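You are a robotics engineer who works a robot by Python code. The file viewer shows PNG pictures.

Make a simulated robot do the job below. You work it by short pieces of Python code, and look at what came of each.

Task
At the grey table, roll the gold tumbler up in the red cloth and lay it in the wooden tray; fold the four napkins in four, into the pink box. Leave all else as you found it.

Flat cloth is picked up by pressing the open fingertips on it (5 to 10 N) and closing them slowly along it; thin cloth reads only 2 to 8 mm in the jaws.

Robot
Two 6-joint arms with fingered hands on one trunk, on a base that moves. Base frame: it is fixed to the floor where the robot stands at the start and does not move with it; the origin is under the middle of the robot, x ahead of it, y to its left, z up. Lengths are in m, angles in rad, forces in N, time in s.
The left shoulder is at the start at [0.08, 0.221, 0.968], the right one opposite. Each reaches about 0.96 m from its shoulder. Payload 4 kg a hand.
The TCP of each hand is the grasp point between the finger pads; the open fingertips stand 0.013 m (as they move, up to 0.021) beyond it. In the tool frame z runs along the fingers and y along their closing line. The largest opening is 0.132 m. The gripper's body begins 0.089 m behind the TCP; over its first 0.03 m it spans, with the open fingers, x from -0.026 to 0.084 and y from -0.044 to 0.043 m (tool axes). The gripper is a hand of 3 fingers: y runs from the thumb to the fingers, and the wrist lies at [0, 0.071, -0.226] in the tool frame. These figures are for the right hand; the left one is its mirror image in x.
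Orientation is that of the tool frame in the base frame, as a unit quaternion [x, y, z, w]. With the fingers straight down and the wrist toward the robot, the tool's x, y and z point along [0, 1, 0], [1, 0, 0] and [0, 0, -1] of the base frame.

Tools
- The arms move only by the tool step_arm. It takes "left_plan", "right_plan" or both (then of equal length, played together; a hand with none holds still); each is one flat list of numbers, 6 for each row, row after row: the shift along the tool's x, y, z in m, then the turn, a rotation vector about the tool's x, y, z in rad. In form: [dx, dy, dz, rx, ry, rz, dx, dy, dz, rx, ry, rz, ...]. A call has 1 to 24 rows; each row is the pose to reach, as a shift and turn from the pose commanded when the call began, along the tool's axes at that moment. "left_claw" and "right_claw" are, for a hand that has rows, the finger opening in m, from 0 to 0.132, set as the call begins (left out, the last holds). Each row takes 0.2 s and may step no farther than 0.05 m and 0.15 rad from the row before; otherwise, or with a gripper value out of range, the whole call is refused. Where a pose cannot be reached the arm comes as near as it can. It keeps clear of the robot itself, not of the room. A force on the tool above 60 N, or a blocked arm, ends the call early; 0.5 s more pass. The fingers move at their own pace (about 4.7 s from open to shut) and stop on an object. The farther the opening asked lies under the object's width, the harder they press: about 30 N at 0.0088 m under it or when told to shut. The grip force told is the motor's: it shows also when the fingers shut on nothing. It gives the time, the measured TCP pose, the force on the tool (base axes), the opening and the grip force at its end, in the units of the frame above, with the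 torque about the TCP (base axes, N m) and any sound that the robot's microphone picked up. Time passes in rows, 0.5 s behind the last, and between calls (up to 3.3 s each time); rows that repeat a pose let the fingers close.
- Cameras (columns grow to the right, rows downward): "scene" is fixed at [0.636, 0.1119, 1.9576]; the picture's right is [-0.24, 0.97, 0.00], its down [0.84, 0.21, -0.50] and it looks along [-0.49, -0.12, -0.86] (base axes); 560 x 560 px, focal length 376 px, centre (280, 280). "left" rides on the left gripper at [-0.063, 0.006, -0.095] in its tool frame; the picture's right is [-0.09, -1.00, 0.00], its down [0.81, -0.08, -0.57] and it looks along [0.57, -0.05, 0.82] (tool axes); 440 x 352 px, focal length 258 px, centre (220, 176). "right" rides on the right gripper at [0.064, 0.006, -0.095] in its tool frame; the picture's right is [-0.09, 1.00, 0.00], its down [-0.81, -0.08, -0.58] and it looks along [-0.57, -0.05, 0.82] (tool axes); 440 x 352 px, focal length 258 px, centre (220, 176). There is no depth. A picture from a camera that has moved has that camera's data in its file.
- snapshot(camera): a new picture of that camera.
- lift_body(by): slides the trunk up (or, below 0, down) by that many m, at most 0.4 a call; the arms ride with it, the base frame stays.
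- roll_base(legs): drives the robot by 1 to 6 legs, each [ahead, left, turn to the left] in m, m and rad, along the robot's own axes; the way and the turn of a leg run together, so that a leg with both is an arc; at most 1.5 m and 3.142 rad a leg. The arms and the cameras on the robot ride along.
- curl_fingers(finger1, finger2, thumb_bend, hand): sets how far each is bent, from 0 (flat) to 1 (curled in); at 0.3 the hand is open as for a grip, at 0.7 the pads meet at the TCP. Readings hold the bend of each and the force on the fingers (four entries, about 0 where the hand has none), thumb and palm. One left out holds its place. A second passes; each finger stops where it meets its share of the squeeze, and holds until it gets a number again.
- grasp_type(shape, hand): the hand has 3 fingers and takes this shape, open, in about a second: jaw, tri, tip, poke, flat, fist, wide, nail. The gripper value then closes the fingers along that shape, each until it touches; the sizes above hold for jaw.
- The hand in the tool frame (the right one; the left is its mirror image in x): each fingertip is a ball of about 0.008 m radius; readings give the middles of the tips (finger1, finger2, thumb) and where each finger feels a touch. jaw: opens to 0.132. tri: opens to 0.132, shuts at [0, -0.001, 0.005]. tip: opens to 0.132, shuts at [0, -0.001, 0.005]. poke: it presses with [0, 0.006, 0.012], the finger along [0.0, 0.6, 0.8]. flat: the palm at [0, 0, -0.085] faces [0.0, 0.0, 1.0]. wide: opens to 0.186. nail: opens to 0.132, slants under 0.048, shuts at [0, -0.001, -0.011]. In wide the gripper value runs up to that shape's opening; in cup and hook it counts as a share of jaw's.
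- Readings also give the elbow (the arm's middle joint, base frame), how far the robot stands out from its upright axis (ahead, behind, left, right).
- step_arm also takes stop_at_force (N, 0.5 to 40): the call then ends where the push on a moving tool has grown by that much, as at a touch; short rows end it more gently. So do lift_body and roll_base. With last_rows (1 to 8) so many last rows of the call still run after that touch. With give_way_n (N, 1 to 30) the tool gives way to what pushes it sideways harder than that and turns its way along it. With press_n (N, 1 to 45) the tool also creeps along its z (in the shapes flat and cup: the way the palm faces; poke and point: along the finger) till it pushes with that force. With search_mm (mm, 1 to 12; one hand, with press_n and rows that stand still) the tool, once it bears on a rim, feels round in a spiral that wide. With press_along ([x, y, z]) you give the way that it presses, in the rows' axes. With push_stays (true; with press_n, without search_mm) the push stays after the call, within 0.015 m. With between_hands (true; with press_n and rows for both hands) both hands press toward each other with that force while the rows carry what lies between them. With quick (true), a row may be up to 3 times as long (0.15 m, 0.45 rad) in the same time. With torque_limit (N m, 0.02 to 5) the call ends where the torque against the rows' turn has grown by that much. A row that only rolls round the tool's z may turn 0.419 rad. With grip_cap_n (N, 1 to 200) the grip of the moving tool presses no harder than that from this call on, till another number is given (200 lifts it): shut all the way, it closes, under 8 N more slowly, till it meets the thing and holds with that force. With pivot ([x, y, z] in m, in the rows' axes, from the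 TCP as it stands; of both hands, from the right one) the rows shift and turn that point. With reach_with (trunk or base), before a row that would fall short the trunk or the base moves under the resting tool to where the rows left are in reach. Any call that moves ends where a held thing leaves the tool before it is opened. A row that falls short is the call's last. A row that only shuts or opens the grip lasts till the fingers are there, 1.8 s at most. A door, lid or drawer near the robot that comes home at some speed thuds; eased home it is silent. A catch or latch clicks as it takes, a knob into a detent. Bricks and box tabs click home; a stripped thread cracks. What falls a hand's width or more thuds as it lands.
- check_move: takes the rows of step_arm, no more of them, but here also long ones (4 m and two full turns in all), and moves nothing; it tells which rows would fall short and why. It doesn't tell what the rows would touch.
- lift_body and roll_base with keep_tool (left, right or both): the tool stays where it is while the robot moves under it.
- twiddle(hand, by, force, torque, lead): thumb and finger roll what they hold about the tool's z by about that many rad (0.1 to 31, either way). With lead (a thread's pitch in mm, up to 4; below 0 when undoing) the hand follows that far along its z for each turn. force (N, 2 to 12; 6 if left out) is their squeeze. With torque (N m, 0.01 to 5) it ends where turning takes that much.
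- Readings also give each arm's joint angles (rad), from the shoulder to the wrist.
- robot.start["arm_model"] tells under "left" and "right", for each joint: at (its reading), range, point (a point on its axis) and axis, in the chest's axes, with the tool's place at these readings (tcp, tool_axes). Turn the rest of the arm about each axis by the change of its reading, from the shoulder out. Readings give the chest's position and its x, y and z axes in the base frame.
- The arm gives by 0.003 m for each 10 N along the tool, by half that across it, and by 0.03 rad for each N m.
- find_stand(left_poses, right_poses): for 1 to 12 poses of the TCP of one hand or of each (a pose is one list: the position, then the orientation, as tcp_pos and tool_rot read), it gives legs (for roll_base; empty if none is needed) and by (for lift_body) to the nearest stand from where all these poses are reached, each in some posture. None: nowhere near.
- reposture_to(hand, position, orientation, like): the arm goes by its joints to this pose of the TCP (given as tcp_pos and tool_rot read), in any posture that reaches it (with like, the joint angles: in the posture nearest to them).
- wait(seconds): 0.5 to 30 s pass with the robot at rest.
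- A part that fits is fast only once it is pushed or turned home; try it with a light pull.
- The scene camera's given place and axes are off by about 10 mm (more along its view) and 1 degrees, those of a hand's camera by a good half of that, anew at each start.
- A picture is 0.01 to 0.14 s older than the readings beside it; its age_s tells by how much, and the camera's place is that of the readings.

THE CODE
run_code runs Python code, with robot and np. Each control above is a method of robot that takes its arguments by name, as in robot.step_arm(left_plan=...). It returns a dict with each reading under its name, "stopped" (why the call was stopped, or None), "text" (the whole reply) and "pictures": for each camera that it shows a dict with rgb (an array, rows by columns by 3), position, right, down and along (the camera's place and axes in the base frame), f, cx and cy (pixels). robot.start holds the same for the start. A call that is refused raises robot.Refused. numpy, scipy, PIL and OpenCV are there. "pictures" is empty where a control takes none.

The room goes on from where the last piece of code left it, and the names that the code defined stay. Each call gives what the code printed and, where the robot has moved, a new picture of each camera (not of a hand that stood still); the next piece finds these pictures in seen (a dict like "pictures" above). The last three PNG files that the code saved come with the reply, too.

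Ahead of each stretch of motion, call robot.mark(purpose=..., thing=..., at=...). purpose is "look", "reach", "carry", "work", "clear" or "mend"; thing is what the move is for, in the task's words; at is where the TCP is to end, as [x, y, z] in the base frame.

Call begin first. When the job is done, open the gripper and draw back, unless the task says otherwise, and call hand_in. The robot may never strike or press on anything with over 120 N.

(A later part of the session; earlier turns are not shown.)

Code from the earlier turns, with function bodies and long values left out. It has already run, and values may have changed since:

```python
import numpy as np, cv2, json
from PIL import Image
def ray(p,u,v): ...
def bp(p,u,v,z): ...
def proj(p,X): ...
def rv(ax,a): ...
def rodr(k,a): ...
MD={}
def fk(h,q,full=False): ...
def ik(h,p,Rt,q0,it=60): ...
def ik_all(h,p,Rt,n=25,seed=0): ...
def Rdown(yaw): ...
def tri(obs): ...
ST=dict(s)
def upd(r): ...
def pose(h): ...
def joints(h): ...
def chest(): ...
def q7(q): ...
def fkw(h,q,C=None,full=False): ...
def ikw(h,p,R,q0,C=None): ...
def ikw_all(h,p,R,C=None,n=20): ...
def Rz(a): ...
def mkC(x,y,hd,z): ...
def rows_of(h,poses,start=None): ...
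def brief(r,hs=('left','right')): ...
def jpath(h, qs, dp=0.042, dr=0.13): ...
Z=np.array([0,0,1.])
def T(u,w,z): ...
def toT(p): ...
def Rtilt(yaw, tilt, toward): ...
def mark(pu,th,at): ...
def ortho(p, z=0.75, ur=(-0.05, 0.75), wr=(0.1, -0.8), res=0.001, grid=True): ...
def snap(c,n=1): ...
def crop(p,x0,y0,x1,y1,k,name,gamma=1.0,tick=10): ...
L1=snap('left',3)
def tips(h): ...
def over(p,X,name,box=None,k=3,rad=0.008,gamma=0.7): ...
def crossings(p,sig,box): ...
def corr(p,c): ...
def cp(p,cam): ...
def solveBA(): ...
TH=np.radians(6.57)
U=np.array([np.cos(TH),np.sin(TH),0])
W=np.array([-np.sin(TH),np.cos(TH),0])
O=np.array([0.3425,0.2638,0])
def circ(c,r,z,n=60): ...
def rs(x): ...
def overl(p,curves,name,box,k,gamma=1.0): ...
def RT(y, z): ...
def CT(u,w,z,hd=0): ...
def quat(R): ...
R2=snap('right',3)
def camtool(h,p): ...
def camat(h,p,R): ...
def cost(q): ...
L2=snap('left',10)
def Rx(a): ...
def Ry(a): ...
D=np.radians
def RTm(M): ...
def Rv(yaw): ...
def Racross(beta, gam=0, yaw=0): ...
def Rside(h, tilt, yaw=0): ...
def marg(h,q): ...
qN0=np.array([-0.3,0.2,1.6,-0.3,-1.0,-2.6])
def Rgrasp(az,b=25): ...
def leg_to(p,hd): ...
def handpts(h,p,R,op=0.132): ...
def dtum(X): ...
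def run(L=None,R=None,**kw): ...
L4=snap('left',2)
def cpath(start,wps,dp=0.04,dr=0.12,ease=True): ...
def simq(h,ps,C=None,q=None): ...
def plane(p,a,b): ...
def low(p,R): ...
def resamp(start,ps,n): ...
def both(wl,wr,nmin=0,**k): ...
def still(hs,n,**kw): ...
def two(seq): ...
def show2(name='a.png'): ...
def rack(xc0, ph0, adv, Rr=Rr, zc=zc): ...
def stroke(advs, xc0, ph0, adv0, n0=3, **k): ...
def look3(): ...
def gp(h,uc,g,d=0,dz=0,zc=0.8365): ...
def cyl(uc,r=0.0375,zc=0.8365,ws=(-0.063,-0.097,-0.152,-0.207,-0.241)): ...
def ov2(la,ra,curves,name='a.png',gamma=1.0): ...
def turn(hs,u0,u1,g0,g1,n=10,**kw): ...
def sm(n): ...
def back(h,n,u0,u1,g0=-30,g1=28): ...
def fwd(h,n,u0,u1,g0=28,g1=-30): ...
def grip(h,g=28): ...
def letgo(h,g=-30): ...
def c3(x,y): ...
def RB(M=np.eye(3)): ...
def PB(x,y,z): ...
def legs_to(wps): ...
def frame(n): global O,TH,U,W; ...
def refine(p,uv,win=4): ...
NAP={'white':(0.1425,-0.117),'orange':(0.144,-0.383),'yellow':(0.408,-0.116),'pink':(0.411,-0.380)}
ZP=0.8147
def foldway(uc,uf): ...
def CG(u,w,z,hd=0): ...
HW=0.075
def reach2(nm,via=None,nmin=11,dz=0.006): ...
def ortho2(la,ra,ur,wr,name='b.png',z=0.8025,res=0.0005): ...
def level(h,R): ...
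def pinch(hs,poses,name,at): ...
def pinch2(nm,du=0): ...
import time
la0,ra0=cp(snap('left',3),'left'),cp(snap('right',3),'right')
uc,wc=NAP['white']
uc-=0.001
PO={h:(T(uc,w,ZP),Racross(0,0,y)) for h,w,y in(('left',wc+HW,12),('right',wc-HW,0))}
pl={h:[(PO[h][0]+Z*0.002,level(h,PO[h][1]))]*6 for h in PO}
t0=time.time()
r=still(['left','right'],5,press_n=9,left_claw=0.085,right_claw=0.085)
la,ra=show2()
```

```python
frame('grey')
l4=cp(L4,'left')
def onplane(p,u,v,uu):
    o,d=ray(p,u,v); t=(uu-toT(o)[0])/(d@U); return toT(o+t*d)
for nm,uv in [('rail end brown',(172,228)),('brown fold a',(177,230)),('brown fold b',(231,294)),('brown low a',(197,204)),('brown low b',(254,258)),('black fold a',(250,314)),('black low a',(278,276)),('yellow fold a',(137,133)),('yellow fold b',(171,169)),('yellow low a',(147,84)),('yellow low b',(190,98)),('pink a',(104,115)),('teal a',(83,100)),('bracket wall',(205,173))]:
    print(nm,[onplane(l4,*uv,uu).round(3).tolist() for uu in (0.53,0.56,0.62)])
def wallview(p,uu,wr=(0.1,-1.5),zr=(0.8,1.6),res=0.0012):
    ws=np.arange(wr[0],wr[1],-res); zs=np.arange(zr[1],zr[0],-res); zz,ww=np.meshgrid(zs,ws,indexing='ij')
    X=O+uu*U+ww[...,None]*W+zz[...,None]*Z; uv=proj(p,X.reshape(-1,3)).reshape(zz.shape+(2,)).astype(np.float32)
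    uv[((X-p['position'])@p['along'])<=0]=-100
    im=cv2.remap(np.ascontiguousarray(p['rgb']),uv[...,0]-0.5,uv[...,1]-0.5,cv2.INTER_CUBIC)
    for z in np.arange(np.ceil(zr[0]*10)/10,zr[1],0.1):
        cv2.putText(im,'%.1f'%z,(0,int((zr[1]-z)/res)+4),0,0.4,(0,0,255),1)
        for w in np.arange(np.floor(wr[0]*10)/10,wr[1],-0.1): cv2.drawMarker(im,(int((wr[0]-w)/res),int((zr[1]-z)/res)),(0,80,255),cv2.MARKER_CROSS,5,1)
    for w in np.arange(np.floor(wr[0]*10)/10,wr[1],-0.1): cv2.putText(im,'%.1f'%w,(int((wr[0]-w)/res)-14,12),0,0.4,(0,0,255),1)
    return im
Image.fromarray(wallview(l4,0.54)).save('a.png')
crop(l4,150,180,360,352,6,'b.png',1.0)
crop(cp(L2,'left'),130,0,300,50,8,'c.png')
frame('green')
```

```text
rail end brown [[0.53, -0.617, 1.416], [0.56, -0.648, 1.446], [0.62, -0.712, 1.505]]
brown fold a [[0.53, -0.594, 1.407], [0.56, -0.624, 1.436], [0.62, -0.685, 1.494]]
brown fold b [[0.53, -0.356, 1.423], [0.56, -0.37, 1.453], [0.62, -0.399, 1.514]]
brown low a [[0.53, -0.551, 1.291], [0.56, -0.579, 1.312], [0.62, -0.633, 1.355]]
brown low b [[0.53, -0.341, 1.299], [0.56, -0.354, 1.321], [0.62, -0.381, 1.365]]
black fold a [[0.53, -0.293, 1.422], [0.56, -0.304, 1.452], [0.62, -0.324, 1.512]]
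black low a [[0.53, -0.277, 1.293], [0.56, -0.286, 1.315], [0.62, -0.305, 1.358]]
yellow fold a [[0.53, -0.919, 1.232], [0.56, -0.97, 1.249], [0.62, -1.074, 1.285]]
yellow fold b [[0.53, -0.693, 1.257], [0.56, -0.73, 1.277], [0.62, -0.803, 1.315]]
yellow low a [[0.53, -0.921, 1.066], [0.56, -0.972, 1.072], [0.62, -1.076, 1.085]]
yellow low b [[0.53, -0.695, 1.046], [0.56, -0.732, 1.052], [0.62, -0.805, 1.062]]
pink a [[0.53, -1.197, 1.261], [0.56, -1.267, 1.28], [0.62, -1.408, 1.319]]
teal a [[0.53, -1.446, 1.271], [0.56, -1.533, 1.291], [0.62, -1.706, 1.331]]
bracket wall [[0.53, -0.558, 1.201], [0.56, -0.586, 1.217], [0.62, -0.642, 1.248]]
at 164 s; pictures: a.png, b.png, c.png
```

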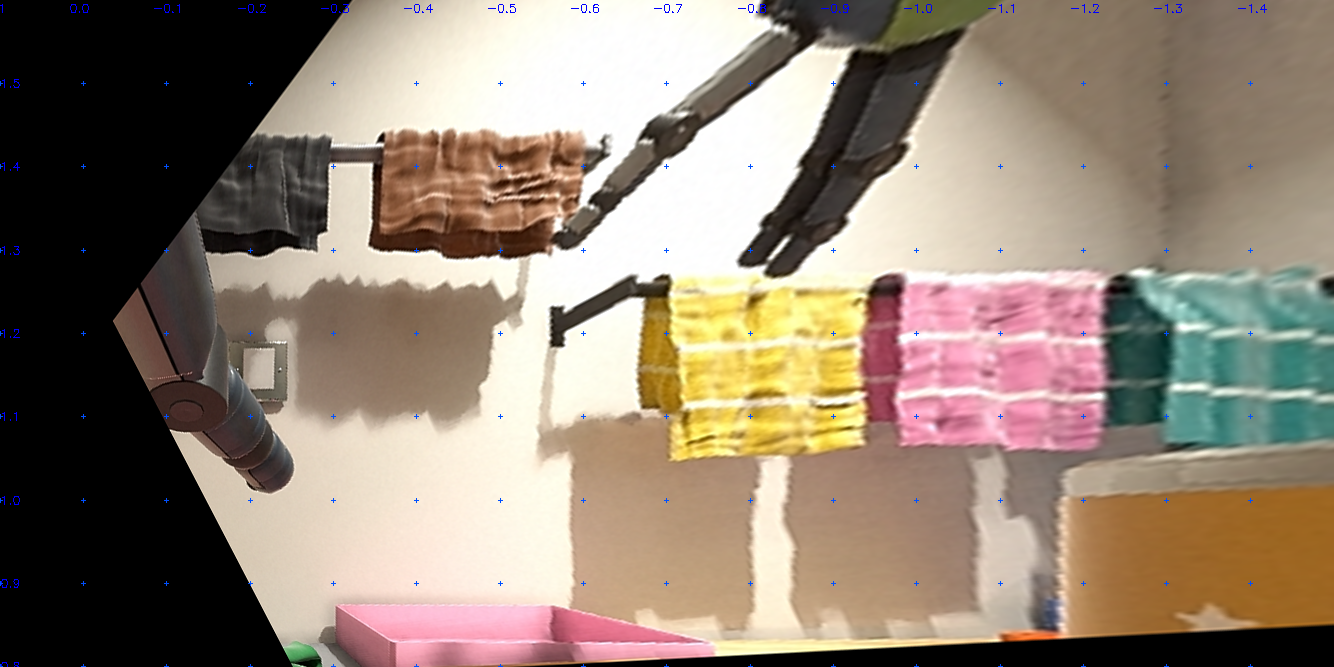

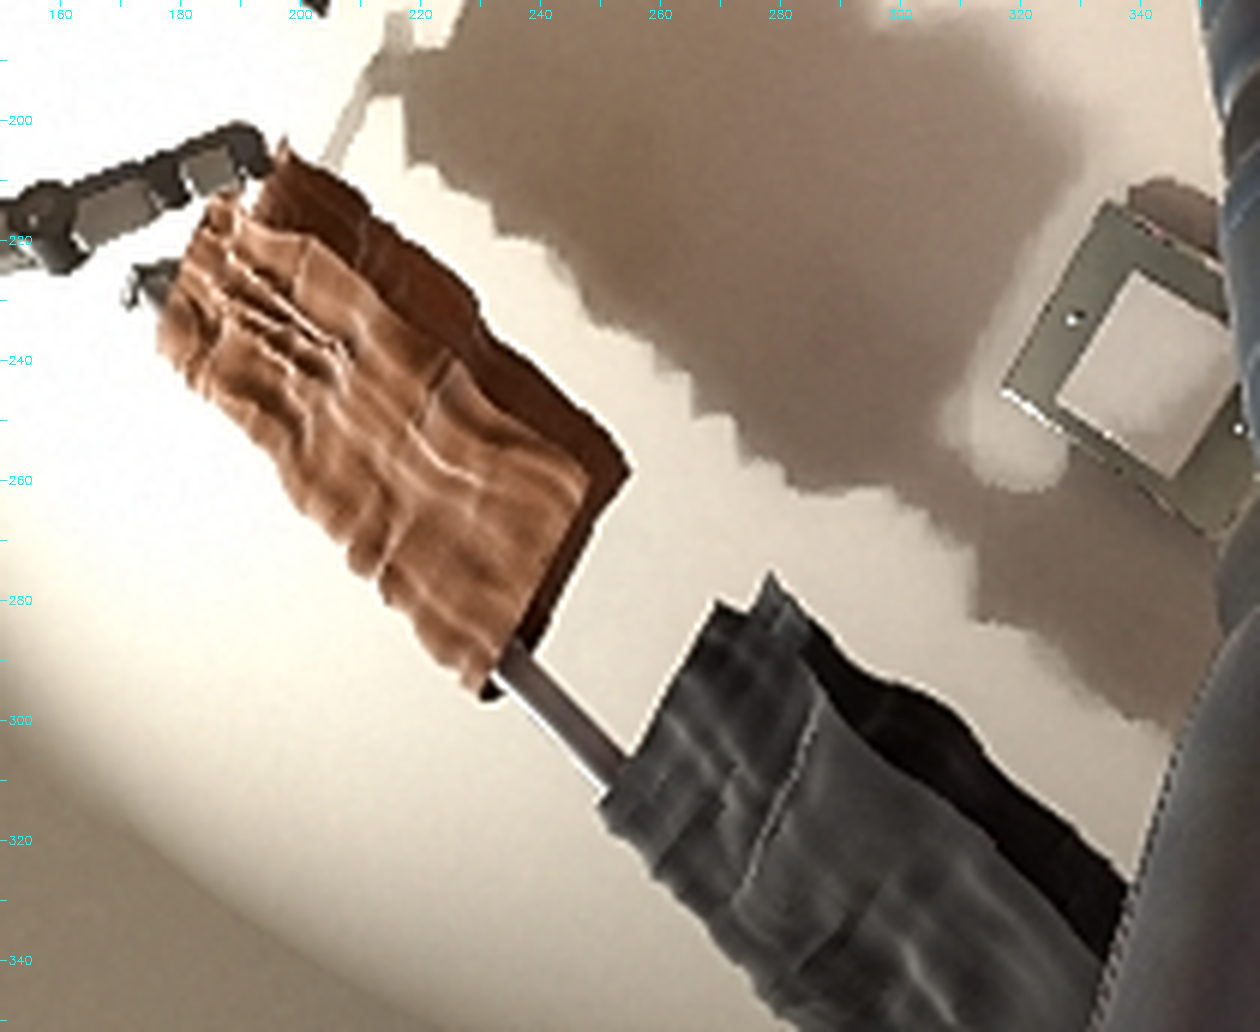

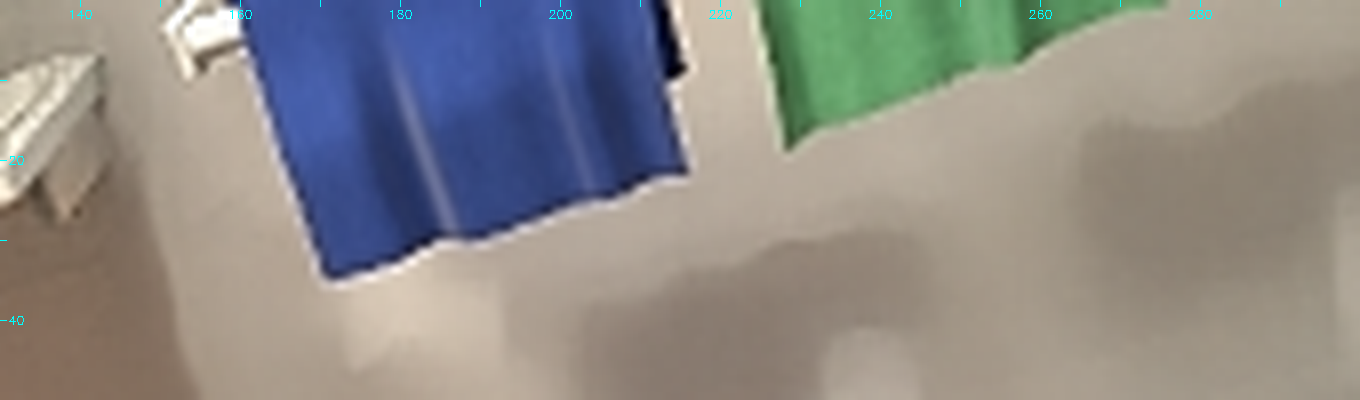

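```python
wp={}
for h,sy,y in(('left',1,4),('right',-1,-4)):
    p,R=pose(h)
    wp[h]=[(p+Z*0.04,R),(PB(0.52,sy*0.11,1.1),RB(Rz(D(y))@Ry(-D(20))@Rv(180))),(PB(0.56,sy*0.1,1.48),RB(Ry(-D(55))@Rv(180)))]
a,b=both(wp['left'],wp['right'],dp=0.048); print(simq('left',a),simq('right',b))
mark('clear','white mat',(a[-1][0]+b[-1][0])/2)
r=run(L=a,R=b,left_claw=0.06,right_claw=0.06,grip_cap_n=200)
frame('grey')
if not r['stopped']:
    mark('reach','four napkins',T(0.29,-0.18,1.48))
    lg=legs_to([(T(-0.56,0.06,0),TH+D(45)),(T(-0.285,-0.18,0),TH)]); print(lg)
    r=upd(robot.roll_base(legs=lg)); brief(r); print(toT(chest()[0]))
la,ra=show2()
```

```text
n 16 err 0.0848 margin 0.00 maxdq 0.12 qend [-0.43  1.06  2.39 -0.44 -1.77 -3.  ] n 16 err 0.0839 margin 0.00 maxdq 0.12 qend [-0.46  1.06  2.38 -0.46 -1.75 -3.  ]
t 167.3 stopped None base [-0.4647, 0.6622, 1.723] chest [-0.4619, 0.6683, 1.3672] {}
  left [-0.6483, 1.172, 1.1902] [0.962, 0.104, -0.018, -0.252] F [-0.6, 1.2, -0.2] open 0.0594 grip 0.0 q [-0.405, 0.377, 0.0, 2.505, -0.436, -1.698, -3.007]
  right [-0.4362, 1.2114, 1.1971] [0.965, 0.042, -0.019, -0.257] F [-0.4, -0.6, -0.4] open 0.0851 grip 0.0 q [-0.417, 0.405, 0.0, 2.478, -0.44, -1.688, -3.009]
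[[-0.33625450865528894, -0.34890215345555686, -0.8229337047465242], [0.16646856885864922, -0.335526515219594, -0.7853981633974483]]
t 173.1 stopped None base [0.0884, 0.0485, 0.116] chest [0.0905, 0.0489, 1.3672] {}
  left [0.5995, 0.2208, 1.1899] [0.745, -0.618, 0.168, -0.188] F [1.4, 0.2, -0.5] open 0.0594 grip 0.2 q [-0.405, 0.377, 0.0, 2.505, -0.436, -1.696, -3.007]
  right [0.6326, 0.0074, 1.1971] [0.703, -0.663, 0.171, -0.192] F [-1.0, 1.0, -0.6] open 0.0851 grip 0.1 q [-0.417, 0.403, 0.0, 2.478, -0.438, -1.688, -3.009]
[-0.2749 -0.1847  1.3672]
at 174 s; pictures: scene, right, left, a.png
```

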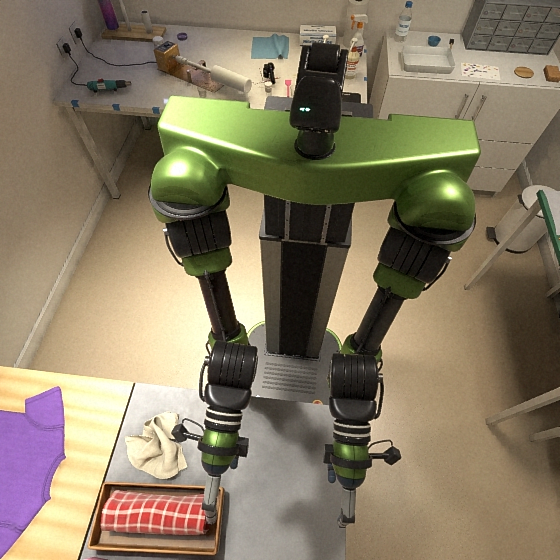

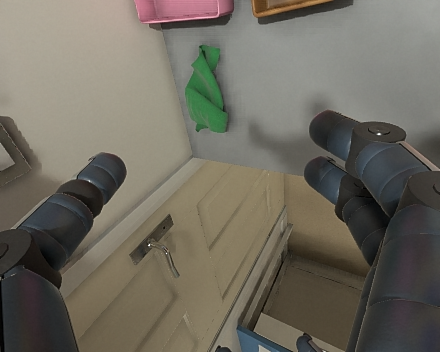

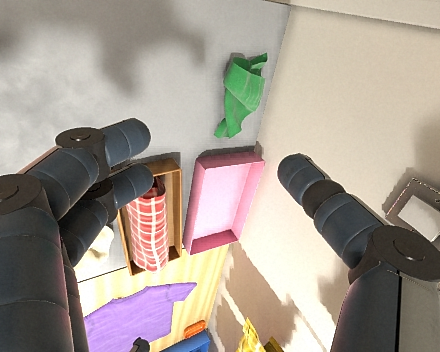

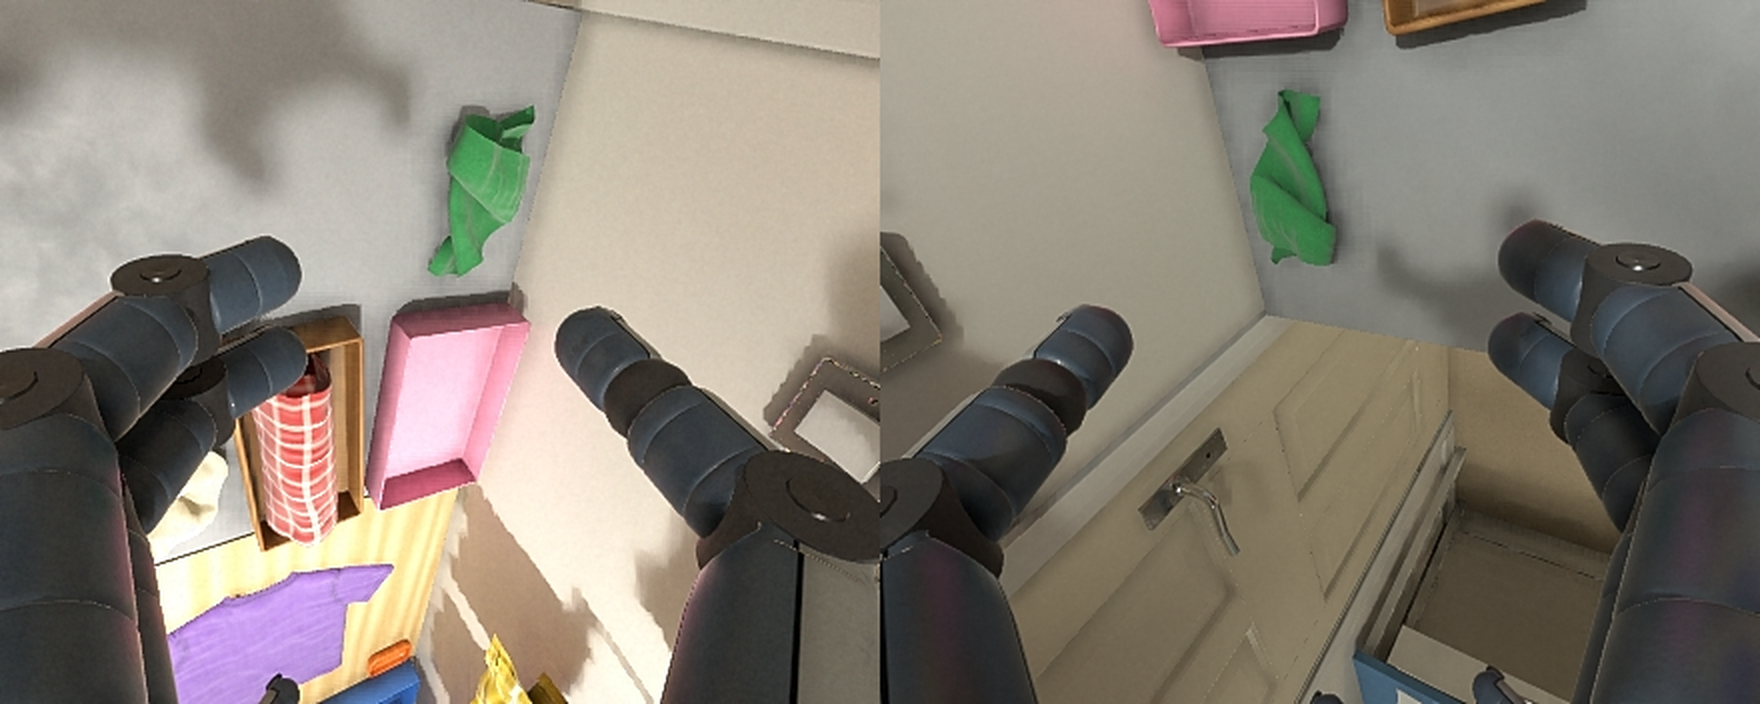

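```python
L7,R7=snap('left',3),snap('right',3); la,ra=cp(L7,'left'),cp(R7,'right')
rg=dict(ur=(0.42,0.66),wr=(-0.03,-0.33),res=0.0006)
Image.fromarray(np.hstack([ortho(cp(L1,'left'),0.81,**rg),ortho(la,0.81,**rg),ortho(ra,0.81,**rg)])).save('a.png')
print(onplane(la,410,205,0.623),onplane(ra,10,150,0.623))
for cz in (1.367,1.47,1.58):
  C=CT(-0.275,-0.185,cz)
  for g in (20,35,50):
    out=[]
    for y in (0,6,12):
        s_=''
        for (u,z) in((0.40,1.52),(0.54,1.43),(0.52,1.55)):
            q,e=ikw('left',T(u,-0.11,z),Racross(0,g,y),qN0,C); s_+=' %.2f/%d%s'%(marg('left',q),np.argmin(np.minimum(q-MD['left']['lo'],MD['left']['hi']-q)),'!' if e>1e-3 else '')
        out.append(s_)
    print(cz,g,out)
```

```text
[ 0.623  -0.2141  1.1697] [ 0.623  -0.2224  1.1613]
1.367 20 [' 0.00/5! 0.00/5 0.01/5', ' 0.00/5! 0.08/5 0.09/5', ' 0.00/5! 0.17/5 0.18/5']
1.367 35 [' 0.00/5! 0.00/5! 0.00/5!', ' 0.00/5! 0.06/5 0.03/5', ' 0.00/5! 0.14/5 0.10/5']
1.367 50 [' 0.00/5! 0.00/5! 0.00/5!', ' 0.00/5! 0.07/5 0.01/5', ' 0.00/5! 0.15/5 0.08/5']
1.47 20 [' 0.00/5! 0.01/5 0.00/5!', ' 0.00/5! 0.10/5 0.06/5', ' 0.00/5 0.18/5 0.14/5']
1.47 35 [' 0.00/5! 0.02/5 0.00/5!', ' 0.00/5! 0.10/5 0.04/5', ' 0.00/5! 0.19/5 0.11/5']
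1.47 50 [' 0.00/5! 0.05/5 0.00/5!', ' 0.00/5! 0.15/5 0.04/5', ' 0.00/5! 0.25/5 0.12/5']
1.58 20 [' 0.00/5! 0.04/5 0.00/5', ' 0.01/5 0.14/5 0.08/5', ' 0.06/5 0.24/5 0.16/5']
1.58 35 [' 0.00/5! 0.06/5 0.00/5', ' 0.01/5 0.17/5 0.08/5', ' 0.06/5 0.28/5 0.16/5']
1.58 50 [' 0.00/5! 0.14/5 0.03/5', ' 0.05/5 0.28/5 0.12/5', ' 0.11/5 0.40/5 0.21/5']
at 176 s; pictures: a.png
```

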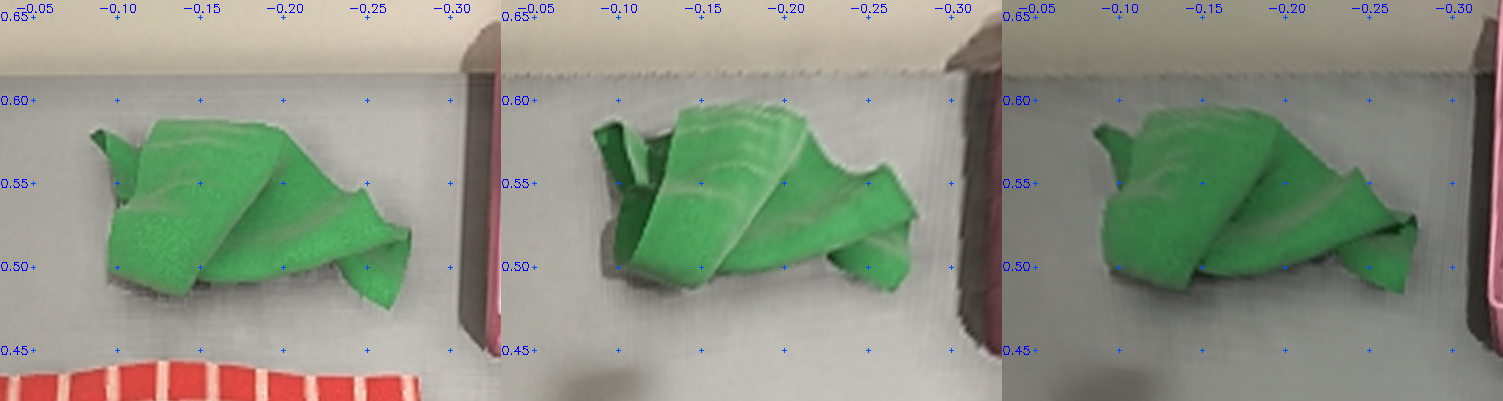

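```python
print(ST['time'],[(h,toT(pose(h)[0]).round(3),ST[h+'_opening']) for h in('left','right')])
for cz in (1.367,1.5):
  C=CT(-0.275,-0.185,cz)
  for g in (25,40):
    for be,y in ((-15,0),(15,0),(25,0),(0,12),(10,8),(0,25),(10,25)):
        s_=''
        for (u,z) in((0.33,1.35),(0.40,1.52),(0.54,1.43),(0.52,1.55)):
            q,e=ikw('left',T(u,-0.11,z),Racross(be,g,y),qN0,C); s_+=' %.2f/%d%s'%(marg('left',q),np.argmin(np.minimum(q-MD['left']['lo'],MD['left']['hi']-q)),'!' if e>1e-3 else ' ')
        print(cz,g,be,y,s_,q.round(2))
```

```text
173.1 [('left', array([ 0.25 , -0.072,  1.19 ]), 0.0594), ('right', array([ 0.259, -0.288,  1.197]), 0.0851)]
1.367 25 -15 0  0.08/4  0.12/5  0.08/5  0.09/5  [-0.15  1.65  0.99  0.06 -1.48 -2.91]
1.367 25 15 0  0.00/5! 0.00/5! 0.00/5! 0.00/5! [-0.35  1.73  0.78 -0.52 -1.43 -3.  ]
1.367 25 25 0  0.00/5! 0.00/5! 0.00/5! 0.00/5! [-0.4   1.76  0.66 -0.71 -1.39 -3.  ]
1.367 25 0 12  0.00/5! 0.00/5! 0.15/5  0.15/5  [-0.31  1.73  0.81 -0.47 -1.47 -2.86]
1.367 25 10 8  0.00/5! 0.00/5! 0.07/5  0.07/5  [-0.35  1.76  0.71 -0.58 -1.44 -2.93]
1.367 25 0 25  0.02/5  0.06/5  0.34/5  0.35/1  [-0.35  1.81  0.59 -0.7  -1.46 -2.64]
1.367 25 10 25  0.00/5! 0.01/5  0.37/5  0.32/1! [-0.4   1.85  0.47 -0.85 -1.47 -2.66]
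1.367 40 -15 0  0.07/5  0.06/5  0.04/5  0.05/5  [-0.16  1.46  1.33  0.04 -1.37 -2.95]
1.367 40 15 0  0.00/5! 0.00/5! 0.00/5! 0.00/5! [-0.37  1.51  1.18 -0.58 -1.34 -3.  ]
1.367 40 25 0  0.00/5! 0.00/5! 0.00/5! 0.00/5! [-0.42  1.52  1.08 -0.79 -1.3  -3.  ]
1.367 40 0 12  0.00/5! 0.00/5! 0.14/5  0.09/5  [-0.34  1.51  1.2  -0.55 -1.37 -2.91]
1.367 40 10 8  0.00/5! 0.00/5! 0.08/5  0.02/5  [-0.38  1.53  1.13 -0.66 -1.35 -2.98]
1.367 40 0 25  0.04/5  0.02/5  0.32/5  0.26/5  [-0.4   1.56  1.03 -0.84 -1.38 -2.74]
1.367 40 10 25  0.00/5  0.00/5! 0.35/5  0.30/5  [-0.44  1.64  0.82 -1.02 -1.37 -2.7 ]
1.5 25 -15 0  0.12/5  0.12/5  0.08/5  0.09/5  [-0.15  1.29  1.35  0.06 -1.48 -2.91]
1.5 25 15 0  0.00/5! 0.00/5! 0.00/5! 0.00/5! [-0.35  1.35  1.19 -0.52 -1.47 -3.  ]
1.5 25 25 0  0.00/5! 0.00/5! 0.00/5! 0.00/5! [-0.4   1.36  1.11 -0.7  -1.43 -3.  ]
1.5 25 0 12  0.09/5  0.00/5  0.19/5  0.13/5  [-0.31  1.35  1.23 -0.46 -1.51 -2.87]
1.5 25 10 8  0.00/5! 0.00/5! 0.11/5  0.04/5  [-0.35  1.37  1.16 -0.57 -1.49 -2.96]
1.5 25 0 25  0.21/5  0.11/5  0.39/5  0.30/5  [-0.35  1.4   1.1  -0.7  -1.53 -2.7 ]
1.5 25 10 25  0.15/5  0.05/5  0.40/5  0.30/5  [-0.4   1.47  0.91 -0.86 -1.52 -2.7 ]
1.5 40 -15 0  0.08/5  0.06/5  0.03/5  0.05/5  [-0.16  1.13  1.59  0.04 -1.3  -2.95]
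1.5 40 15 0  0.00/5! 0.00/5! 0.05/5  0.00/5! [-0.37  1.18  1.45 -0.59 -1.3  -3.  ]
1.5 40 25 0  0.00/5! 0.00/5! 0.09/5  0.00/5! [-0.42  1.19  1.36 -0.8  -1.27 -3.  ]
1.5 40 0 12  0.15/5  0.00/5! 0.22/5  0.12/5  [-0.34  1.18  1.47 -0.56 -1.33 -2.88]
1.5 40 10 8  0.07/5  0.00/5! 0.17/5  0.05/5  [-0.38  1.19  1.41 -0.67 -1.32 -2.95]
1.5 40 0 25  0.28/5  0.11/5  0.43/5  0.29/5  [-0.4   1.23  1.34 -0.85 -1.36 -2.71]
1.5 40 10 25  0.25/5  0.08/5  0.46/5  0.30/5  [-0.44  1.29  1.17 -1.02 -1.37 -2.7 ]
at 176 s; pictures: none, as the robot has not moved
```

```python
def ok(h,ps,C=None,minm=0.015):
    q=joints(h); good=True
    for p,R in ps:
        q,e=ikw(h,p,R,q,C)
        if e>1e-3 or marg(h,q)<minm: good=False
    print(h,simq(h,ps,C)); return good
def go2(wl,wr,nmin=0,dp=0.04,dr=0.12,minm=0.015,**kw):
    a,b=both(wl,wr,nmin=nmin,dp=dp,dr=dr)
    if not(ok('left',a,minm=minm)&ok('right',b,minm=minm)): raise Exception('not reachable')
    return run(L=a,R=b,**kw)
def go1(h,wp,nmin=0,dp=0.04,dr=0.12,minm=0.015,**kw):
    a=cpath(pose(h),wp,dp=dp,dr=dr)
    if len(a)<nmin: a=resamp(pose(h),a,nmin)
    if not ok(h,a,minm=minm): raise Exception('not reachable')
    return run(**{h[0].upper():a},**kw)
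SG={'left':1,'right':-1}
def RM(h,be,g,y): return Racross(SG[h]*be,g,SG[h]*y)   # mirrored for the right hand
wp={h:[(T(0.30,-0.18+SG[h]*0.1,1.28),RM(h,-12,32,12)),(T(0.36,-0.18+SG[h]*0.09,1.43),RM(h,-16,38,13)),(T(0.41,-0.18+SG[h]*0.085,1.50),RM(h,-16,42,12))] for h in SG}
mark('reach','black napkin',T(0.54,-0.18,1.43))
r=go2(wp['left'],wp['right'],minm=-0.01,left_claw=0.05,right_claw=0.05)
L8,R8=snap('left',4),snap('right',4); la,ra=cp(L8,'left'),cp(R8,'right'); ov2(la,ra,[],gamma=0.7)
```

```text
left n 10 err 0.0000 margin 0.02 maxdq 0.10 qend [-0.27  1.22  1.88 -0.26 -1.65 -2.92]
right n 10 err 0.0000 margin 0.03 maxdq 0.10 qend [-0.29  1.22  1.88 -0.29 -1.64 -2.92]
t 179.3 stopped None base [0.0883, 0.0486, 0.116] chest [0.0927, 0.0487, 1.3672] {}
  left [0.7611, 0.2156, 1.4996] [0.722, -0.581, 0.311, -0.212] F [1.0, 1.3, -0.4] open 0.0498 grip 0.0 q [-0.276, 1.222, 0.0, 1.895, -0.269, -1.663, -2.929]
  right [0.7802, 0.0467, 1.4999] [0.658, -0.651, 0.175, -0.336] F [-1.4, 0.2, -1.5] open 0.0498 grip 0.0 q [-0.295, 1.222, 0.0, 1.89, -0.291, -1.656, -2.922]
at 179 s; pictures: scene, right, left, a.png
```

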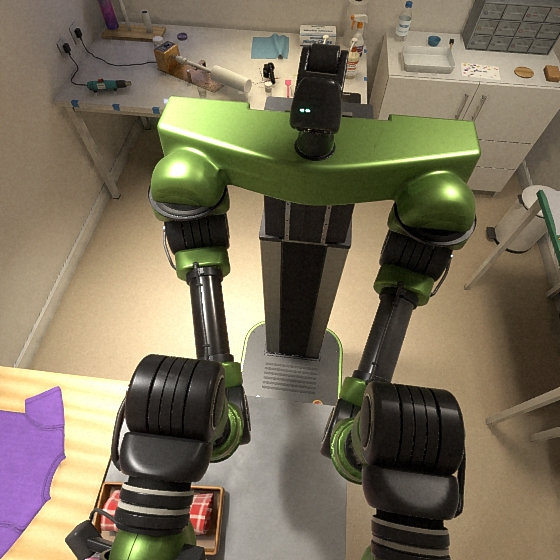

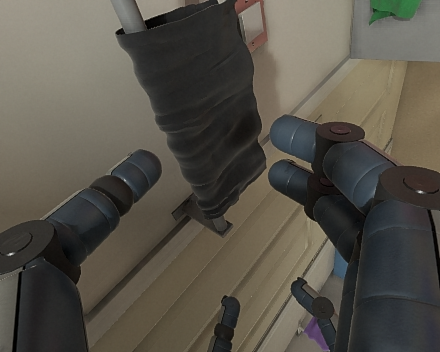

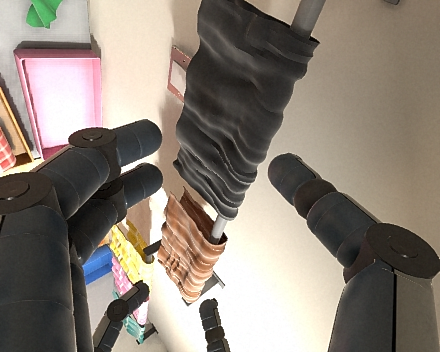

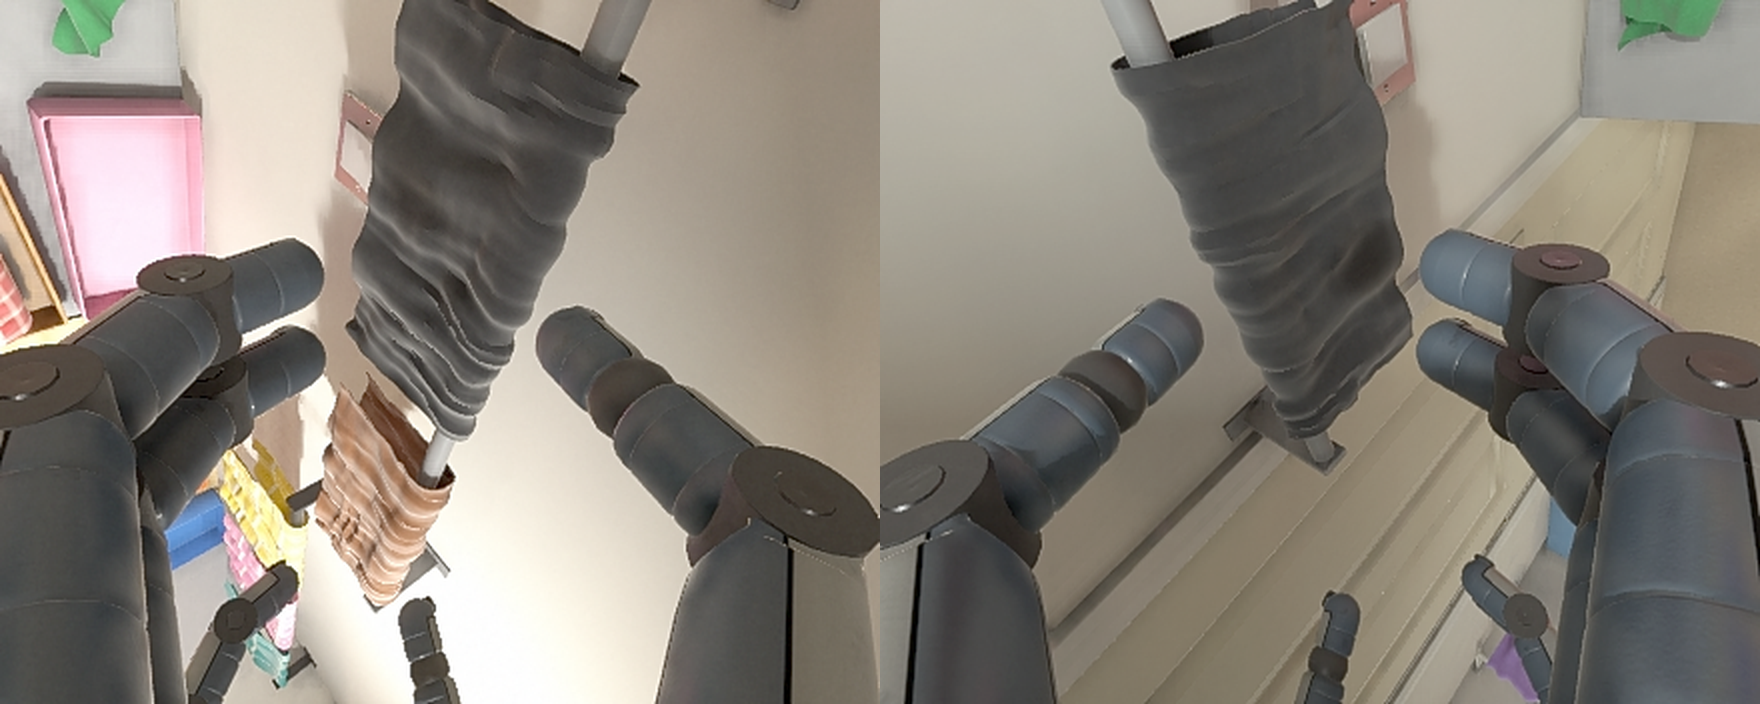

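```python
crop(la,180,0,440,352,3,'a.png')
crop(ra,0,0,260,352,3,'b.png')
```

```text
at 179 s; pictures: a.png, b.png
```

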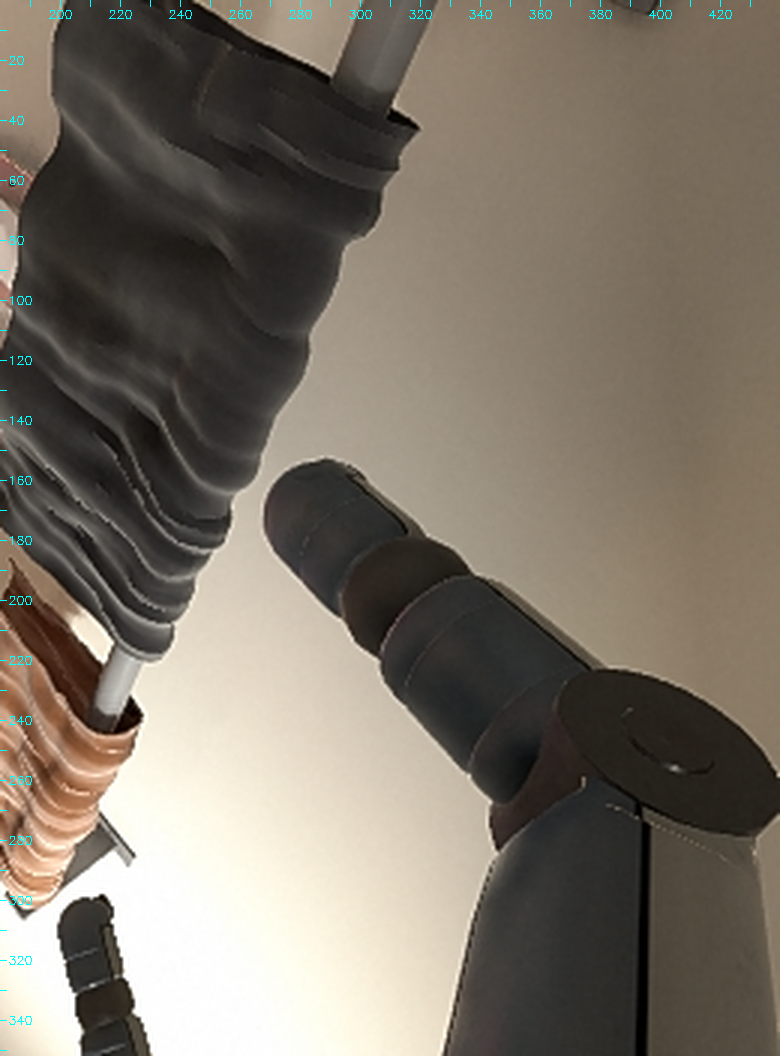

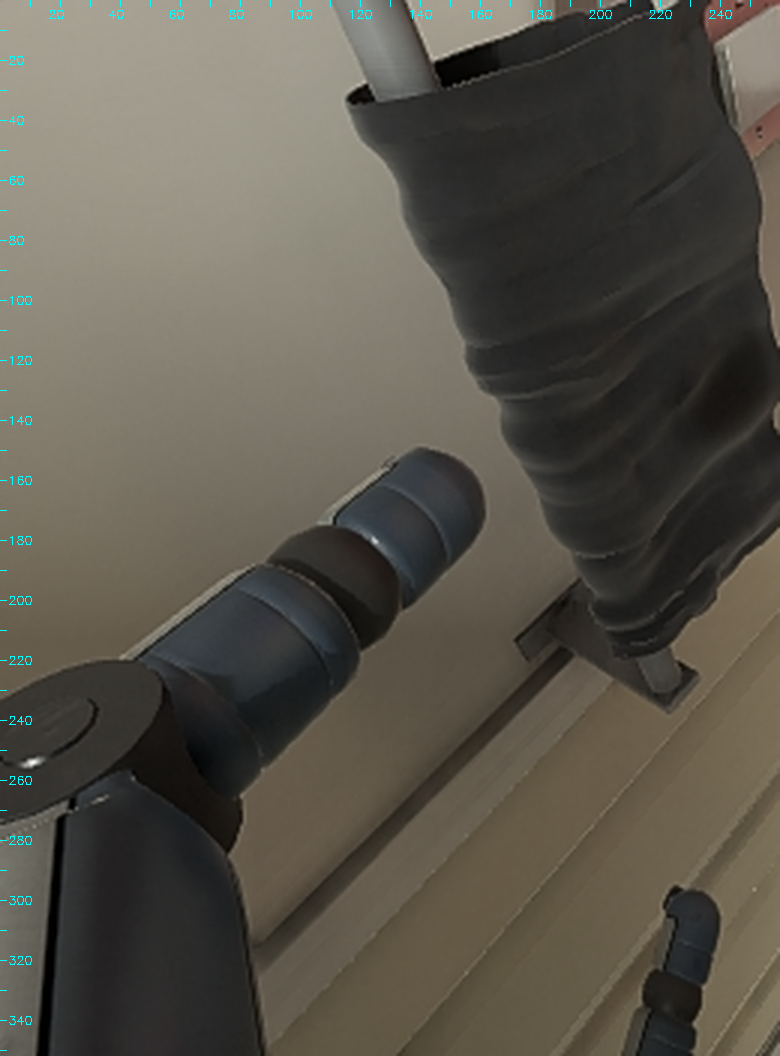

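```python
for nm,a,b in [('top left',(319,42),(206,218.5)),('top right',(234,218),(115.5,33)),('rod L',(301,31),(217,219)),('rod R',(221,219),(135,31))]:
    X,res=tri([(la,*a),(ra,*b)]); print(nm,toT(X).round(4),res)
# rod from silhouettes
def plane(p,a,b):
    o,d1=ray(p,*a); _,d2=ray(p,*b); n=np.cross(d1,d2); return o,n/np.linalg.norm(n)
pl=[plane(la,(301,0),(209.5,240)),plane(la,(323.5,0),(219,240)),plane(ra,(111.5,0),(217,228)),plane(ra,(135,0),(227,226))]
from scipy.optimize import least_squares
def f(x):
    r=[]
    for i,(o,n) in enumerate(pl):
        for w in(-0.05,-0.3):
            r.append(abs((T(x[0]+x[3]*w,w,x[1])-o)@n)-x[2])
    return r
s=least_squares(f,[0.55,1.43,0.008,0]);print(s.x,np.round(s.fun,4))
print(toT(la['position']),toT(ra['position']))
Image.fromarray(np.hstack([la['rgb'],ra['rgb']])).resize((1760,704),Image.LANCZOS).save('a.png')
l4=cp(L4,'left'); Image.fromarray(l4['rgb']).resize((1320,1056),Image.LANCZOS).save('b.png'); print(toT(l4['position']))
```

```text
top left [ 0.5543 -0.0597  1.4471] [[-1.0, -0.4], [-0.5, 0.3]]
top right [ 0.5606 -0.302   1.4439] [[0.0, 0.0], [0.1, -0.1]]
rod L [ 0.5419 -0.056   1.4368] [[0.4, 0.2], [0.2, -0.1]]
rod R [ 0.5421 -0.3006  1.4363] [[0.5, 0.3], [1.0, -0.4]]
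[ 0.5875  1.4087  0.0091 -0.0135] [ 0.0004 -0.0008 -0.0004 -0.      0.0004  0.     -0.0004  0.0009]
[ 0.3428 -0.0162  1.5506] [ 0.3373 -0.3381  1.5496]
[ 0.0766 -0.1375  0.9672]
at 179 s; pictures: a.png, b.png
```

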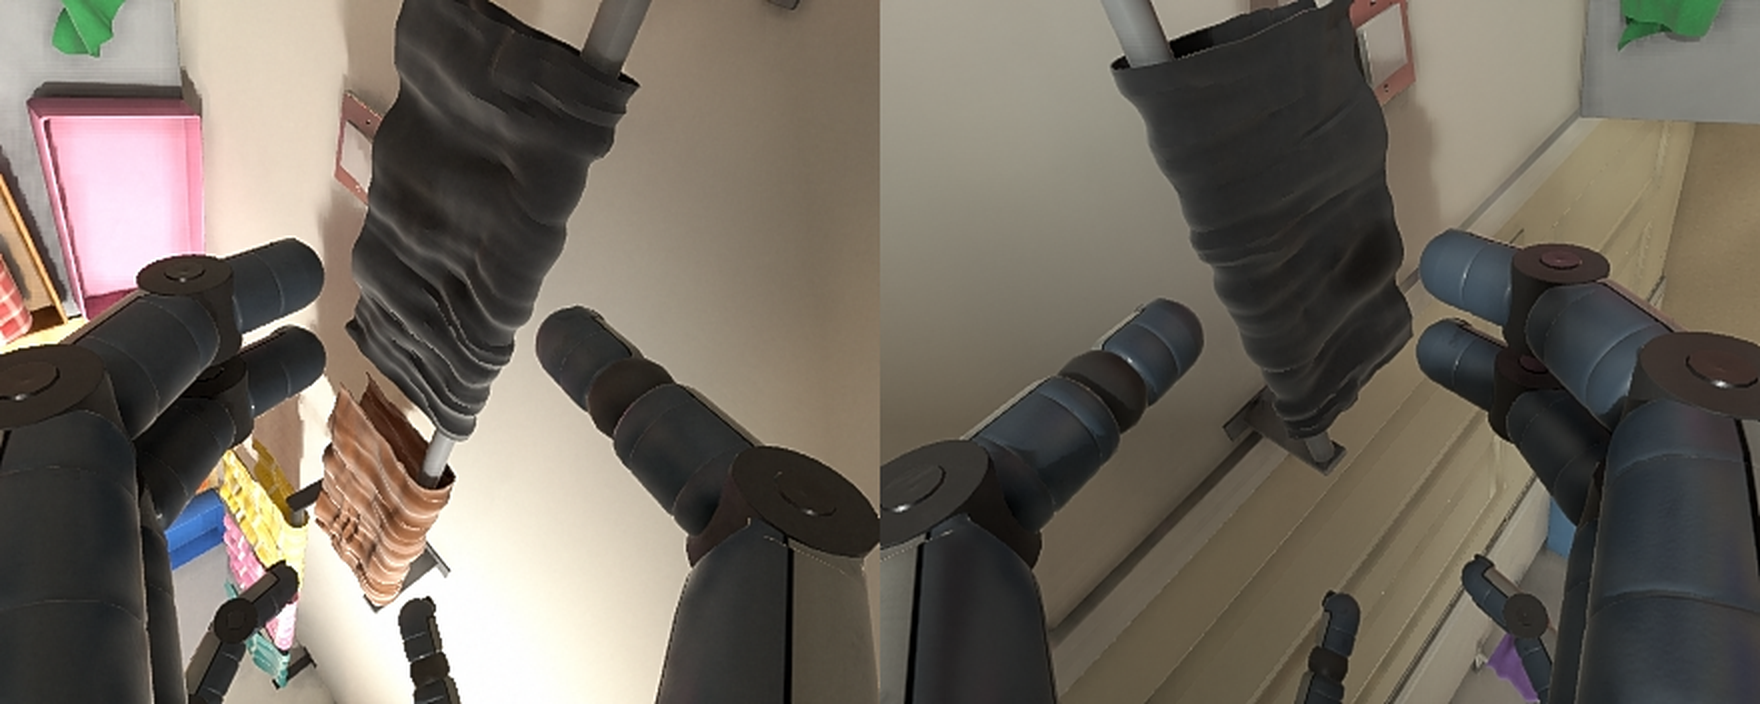

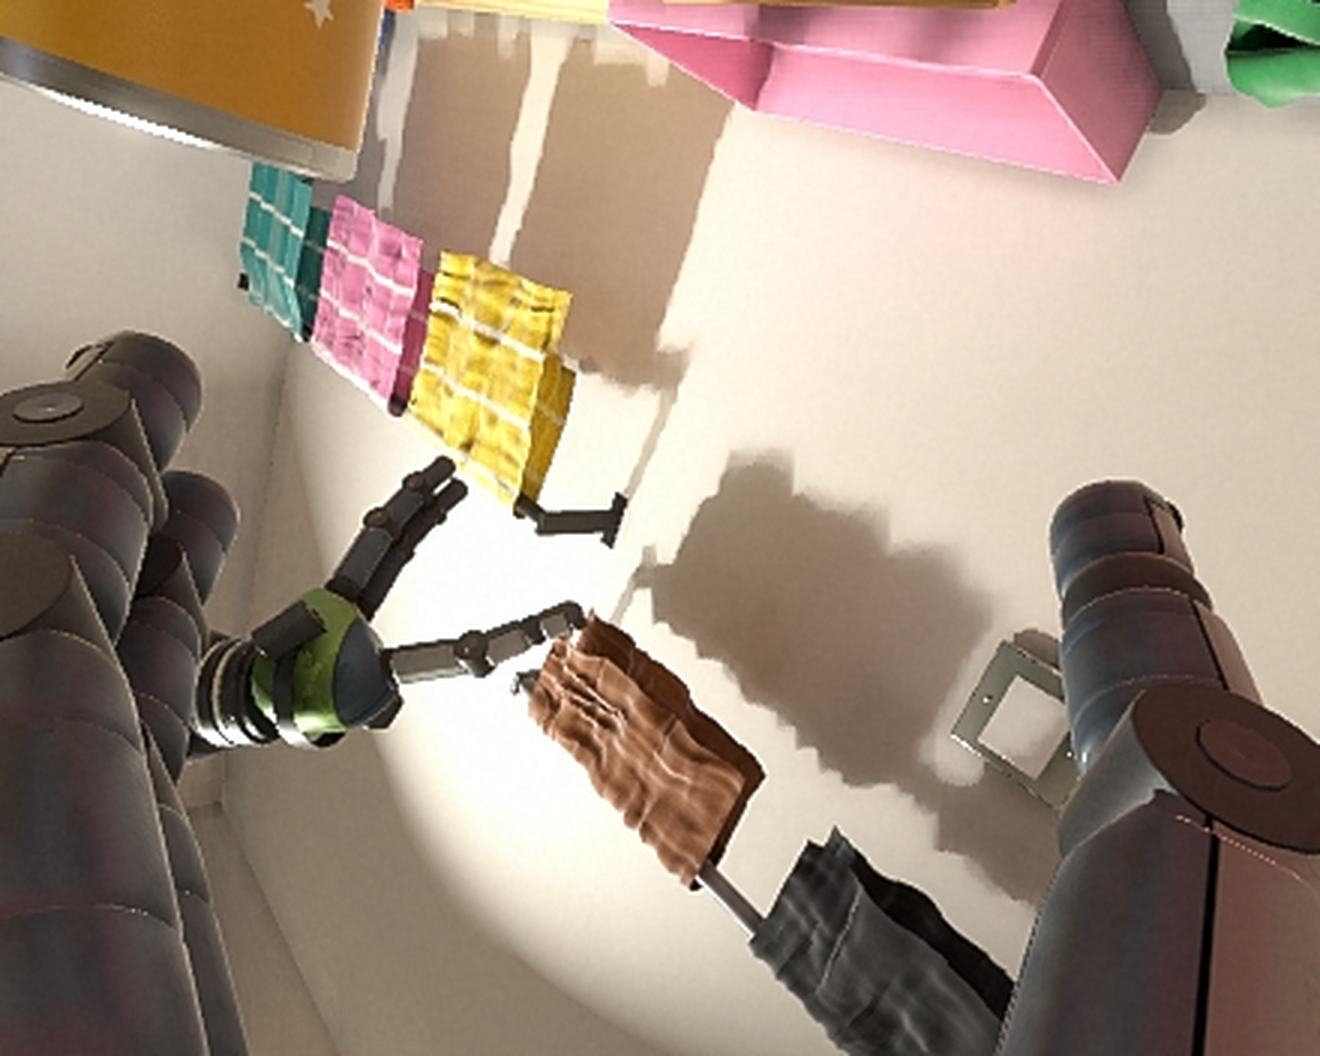

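```python
crop(l4,200,240,340,352,7,'a.png')
pl2=pl+[plane(l4,(232.3,293.3),(251,312.7)),plane(l4,(235.5,288.5),(254,308))]
def f(x):
    r=[]
    for i,(o,n) in enumerate(pl2):
        for w in((-0.05,-0.3) if i<4 else (-0.31,-0.35)):
            r.append(abs((T(x[0]+x[3]*w,w,x[1])-o)@n)-x[2])
    return r
s=least_squares(f,[0.55,1.43,0.008,0]);print(s.x,np.round(s.fun,4))
```

```text
[ 0.5481  1.4311  0.0072 -0.0133] [ 0.0004 -0.0009  0.0004  0.0009  0.0003 -0.      0.0004  0.0017 -0.0013 -0.0003 -0.0007 -0.0008]
at 179 s; pictures: a.png
```

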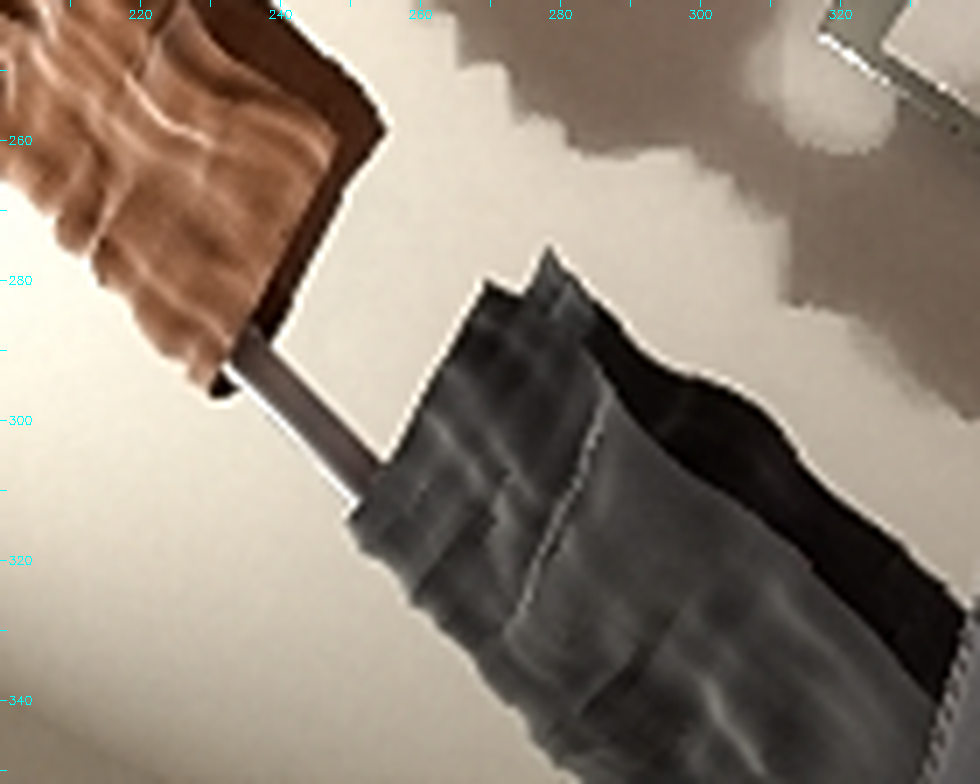

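```python
S=snap('scene')
Image.fromarray(S['rgb']).resize((1120,1120),Image.LANCZOS).save('a.png')
Image.fromarray(np.hstack([L1['rgb'],R2['rgb']])).resize((1760,704),Image.LANCZOS).save('b.png')
Image.fromarray(np.hstack([L7['rgb'],R7['rgb']])).resize((1760,704),Image.LANCZOS).save('c.png')
```

```text
at 179 s; pictures: a.png, b.png, c.png
```

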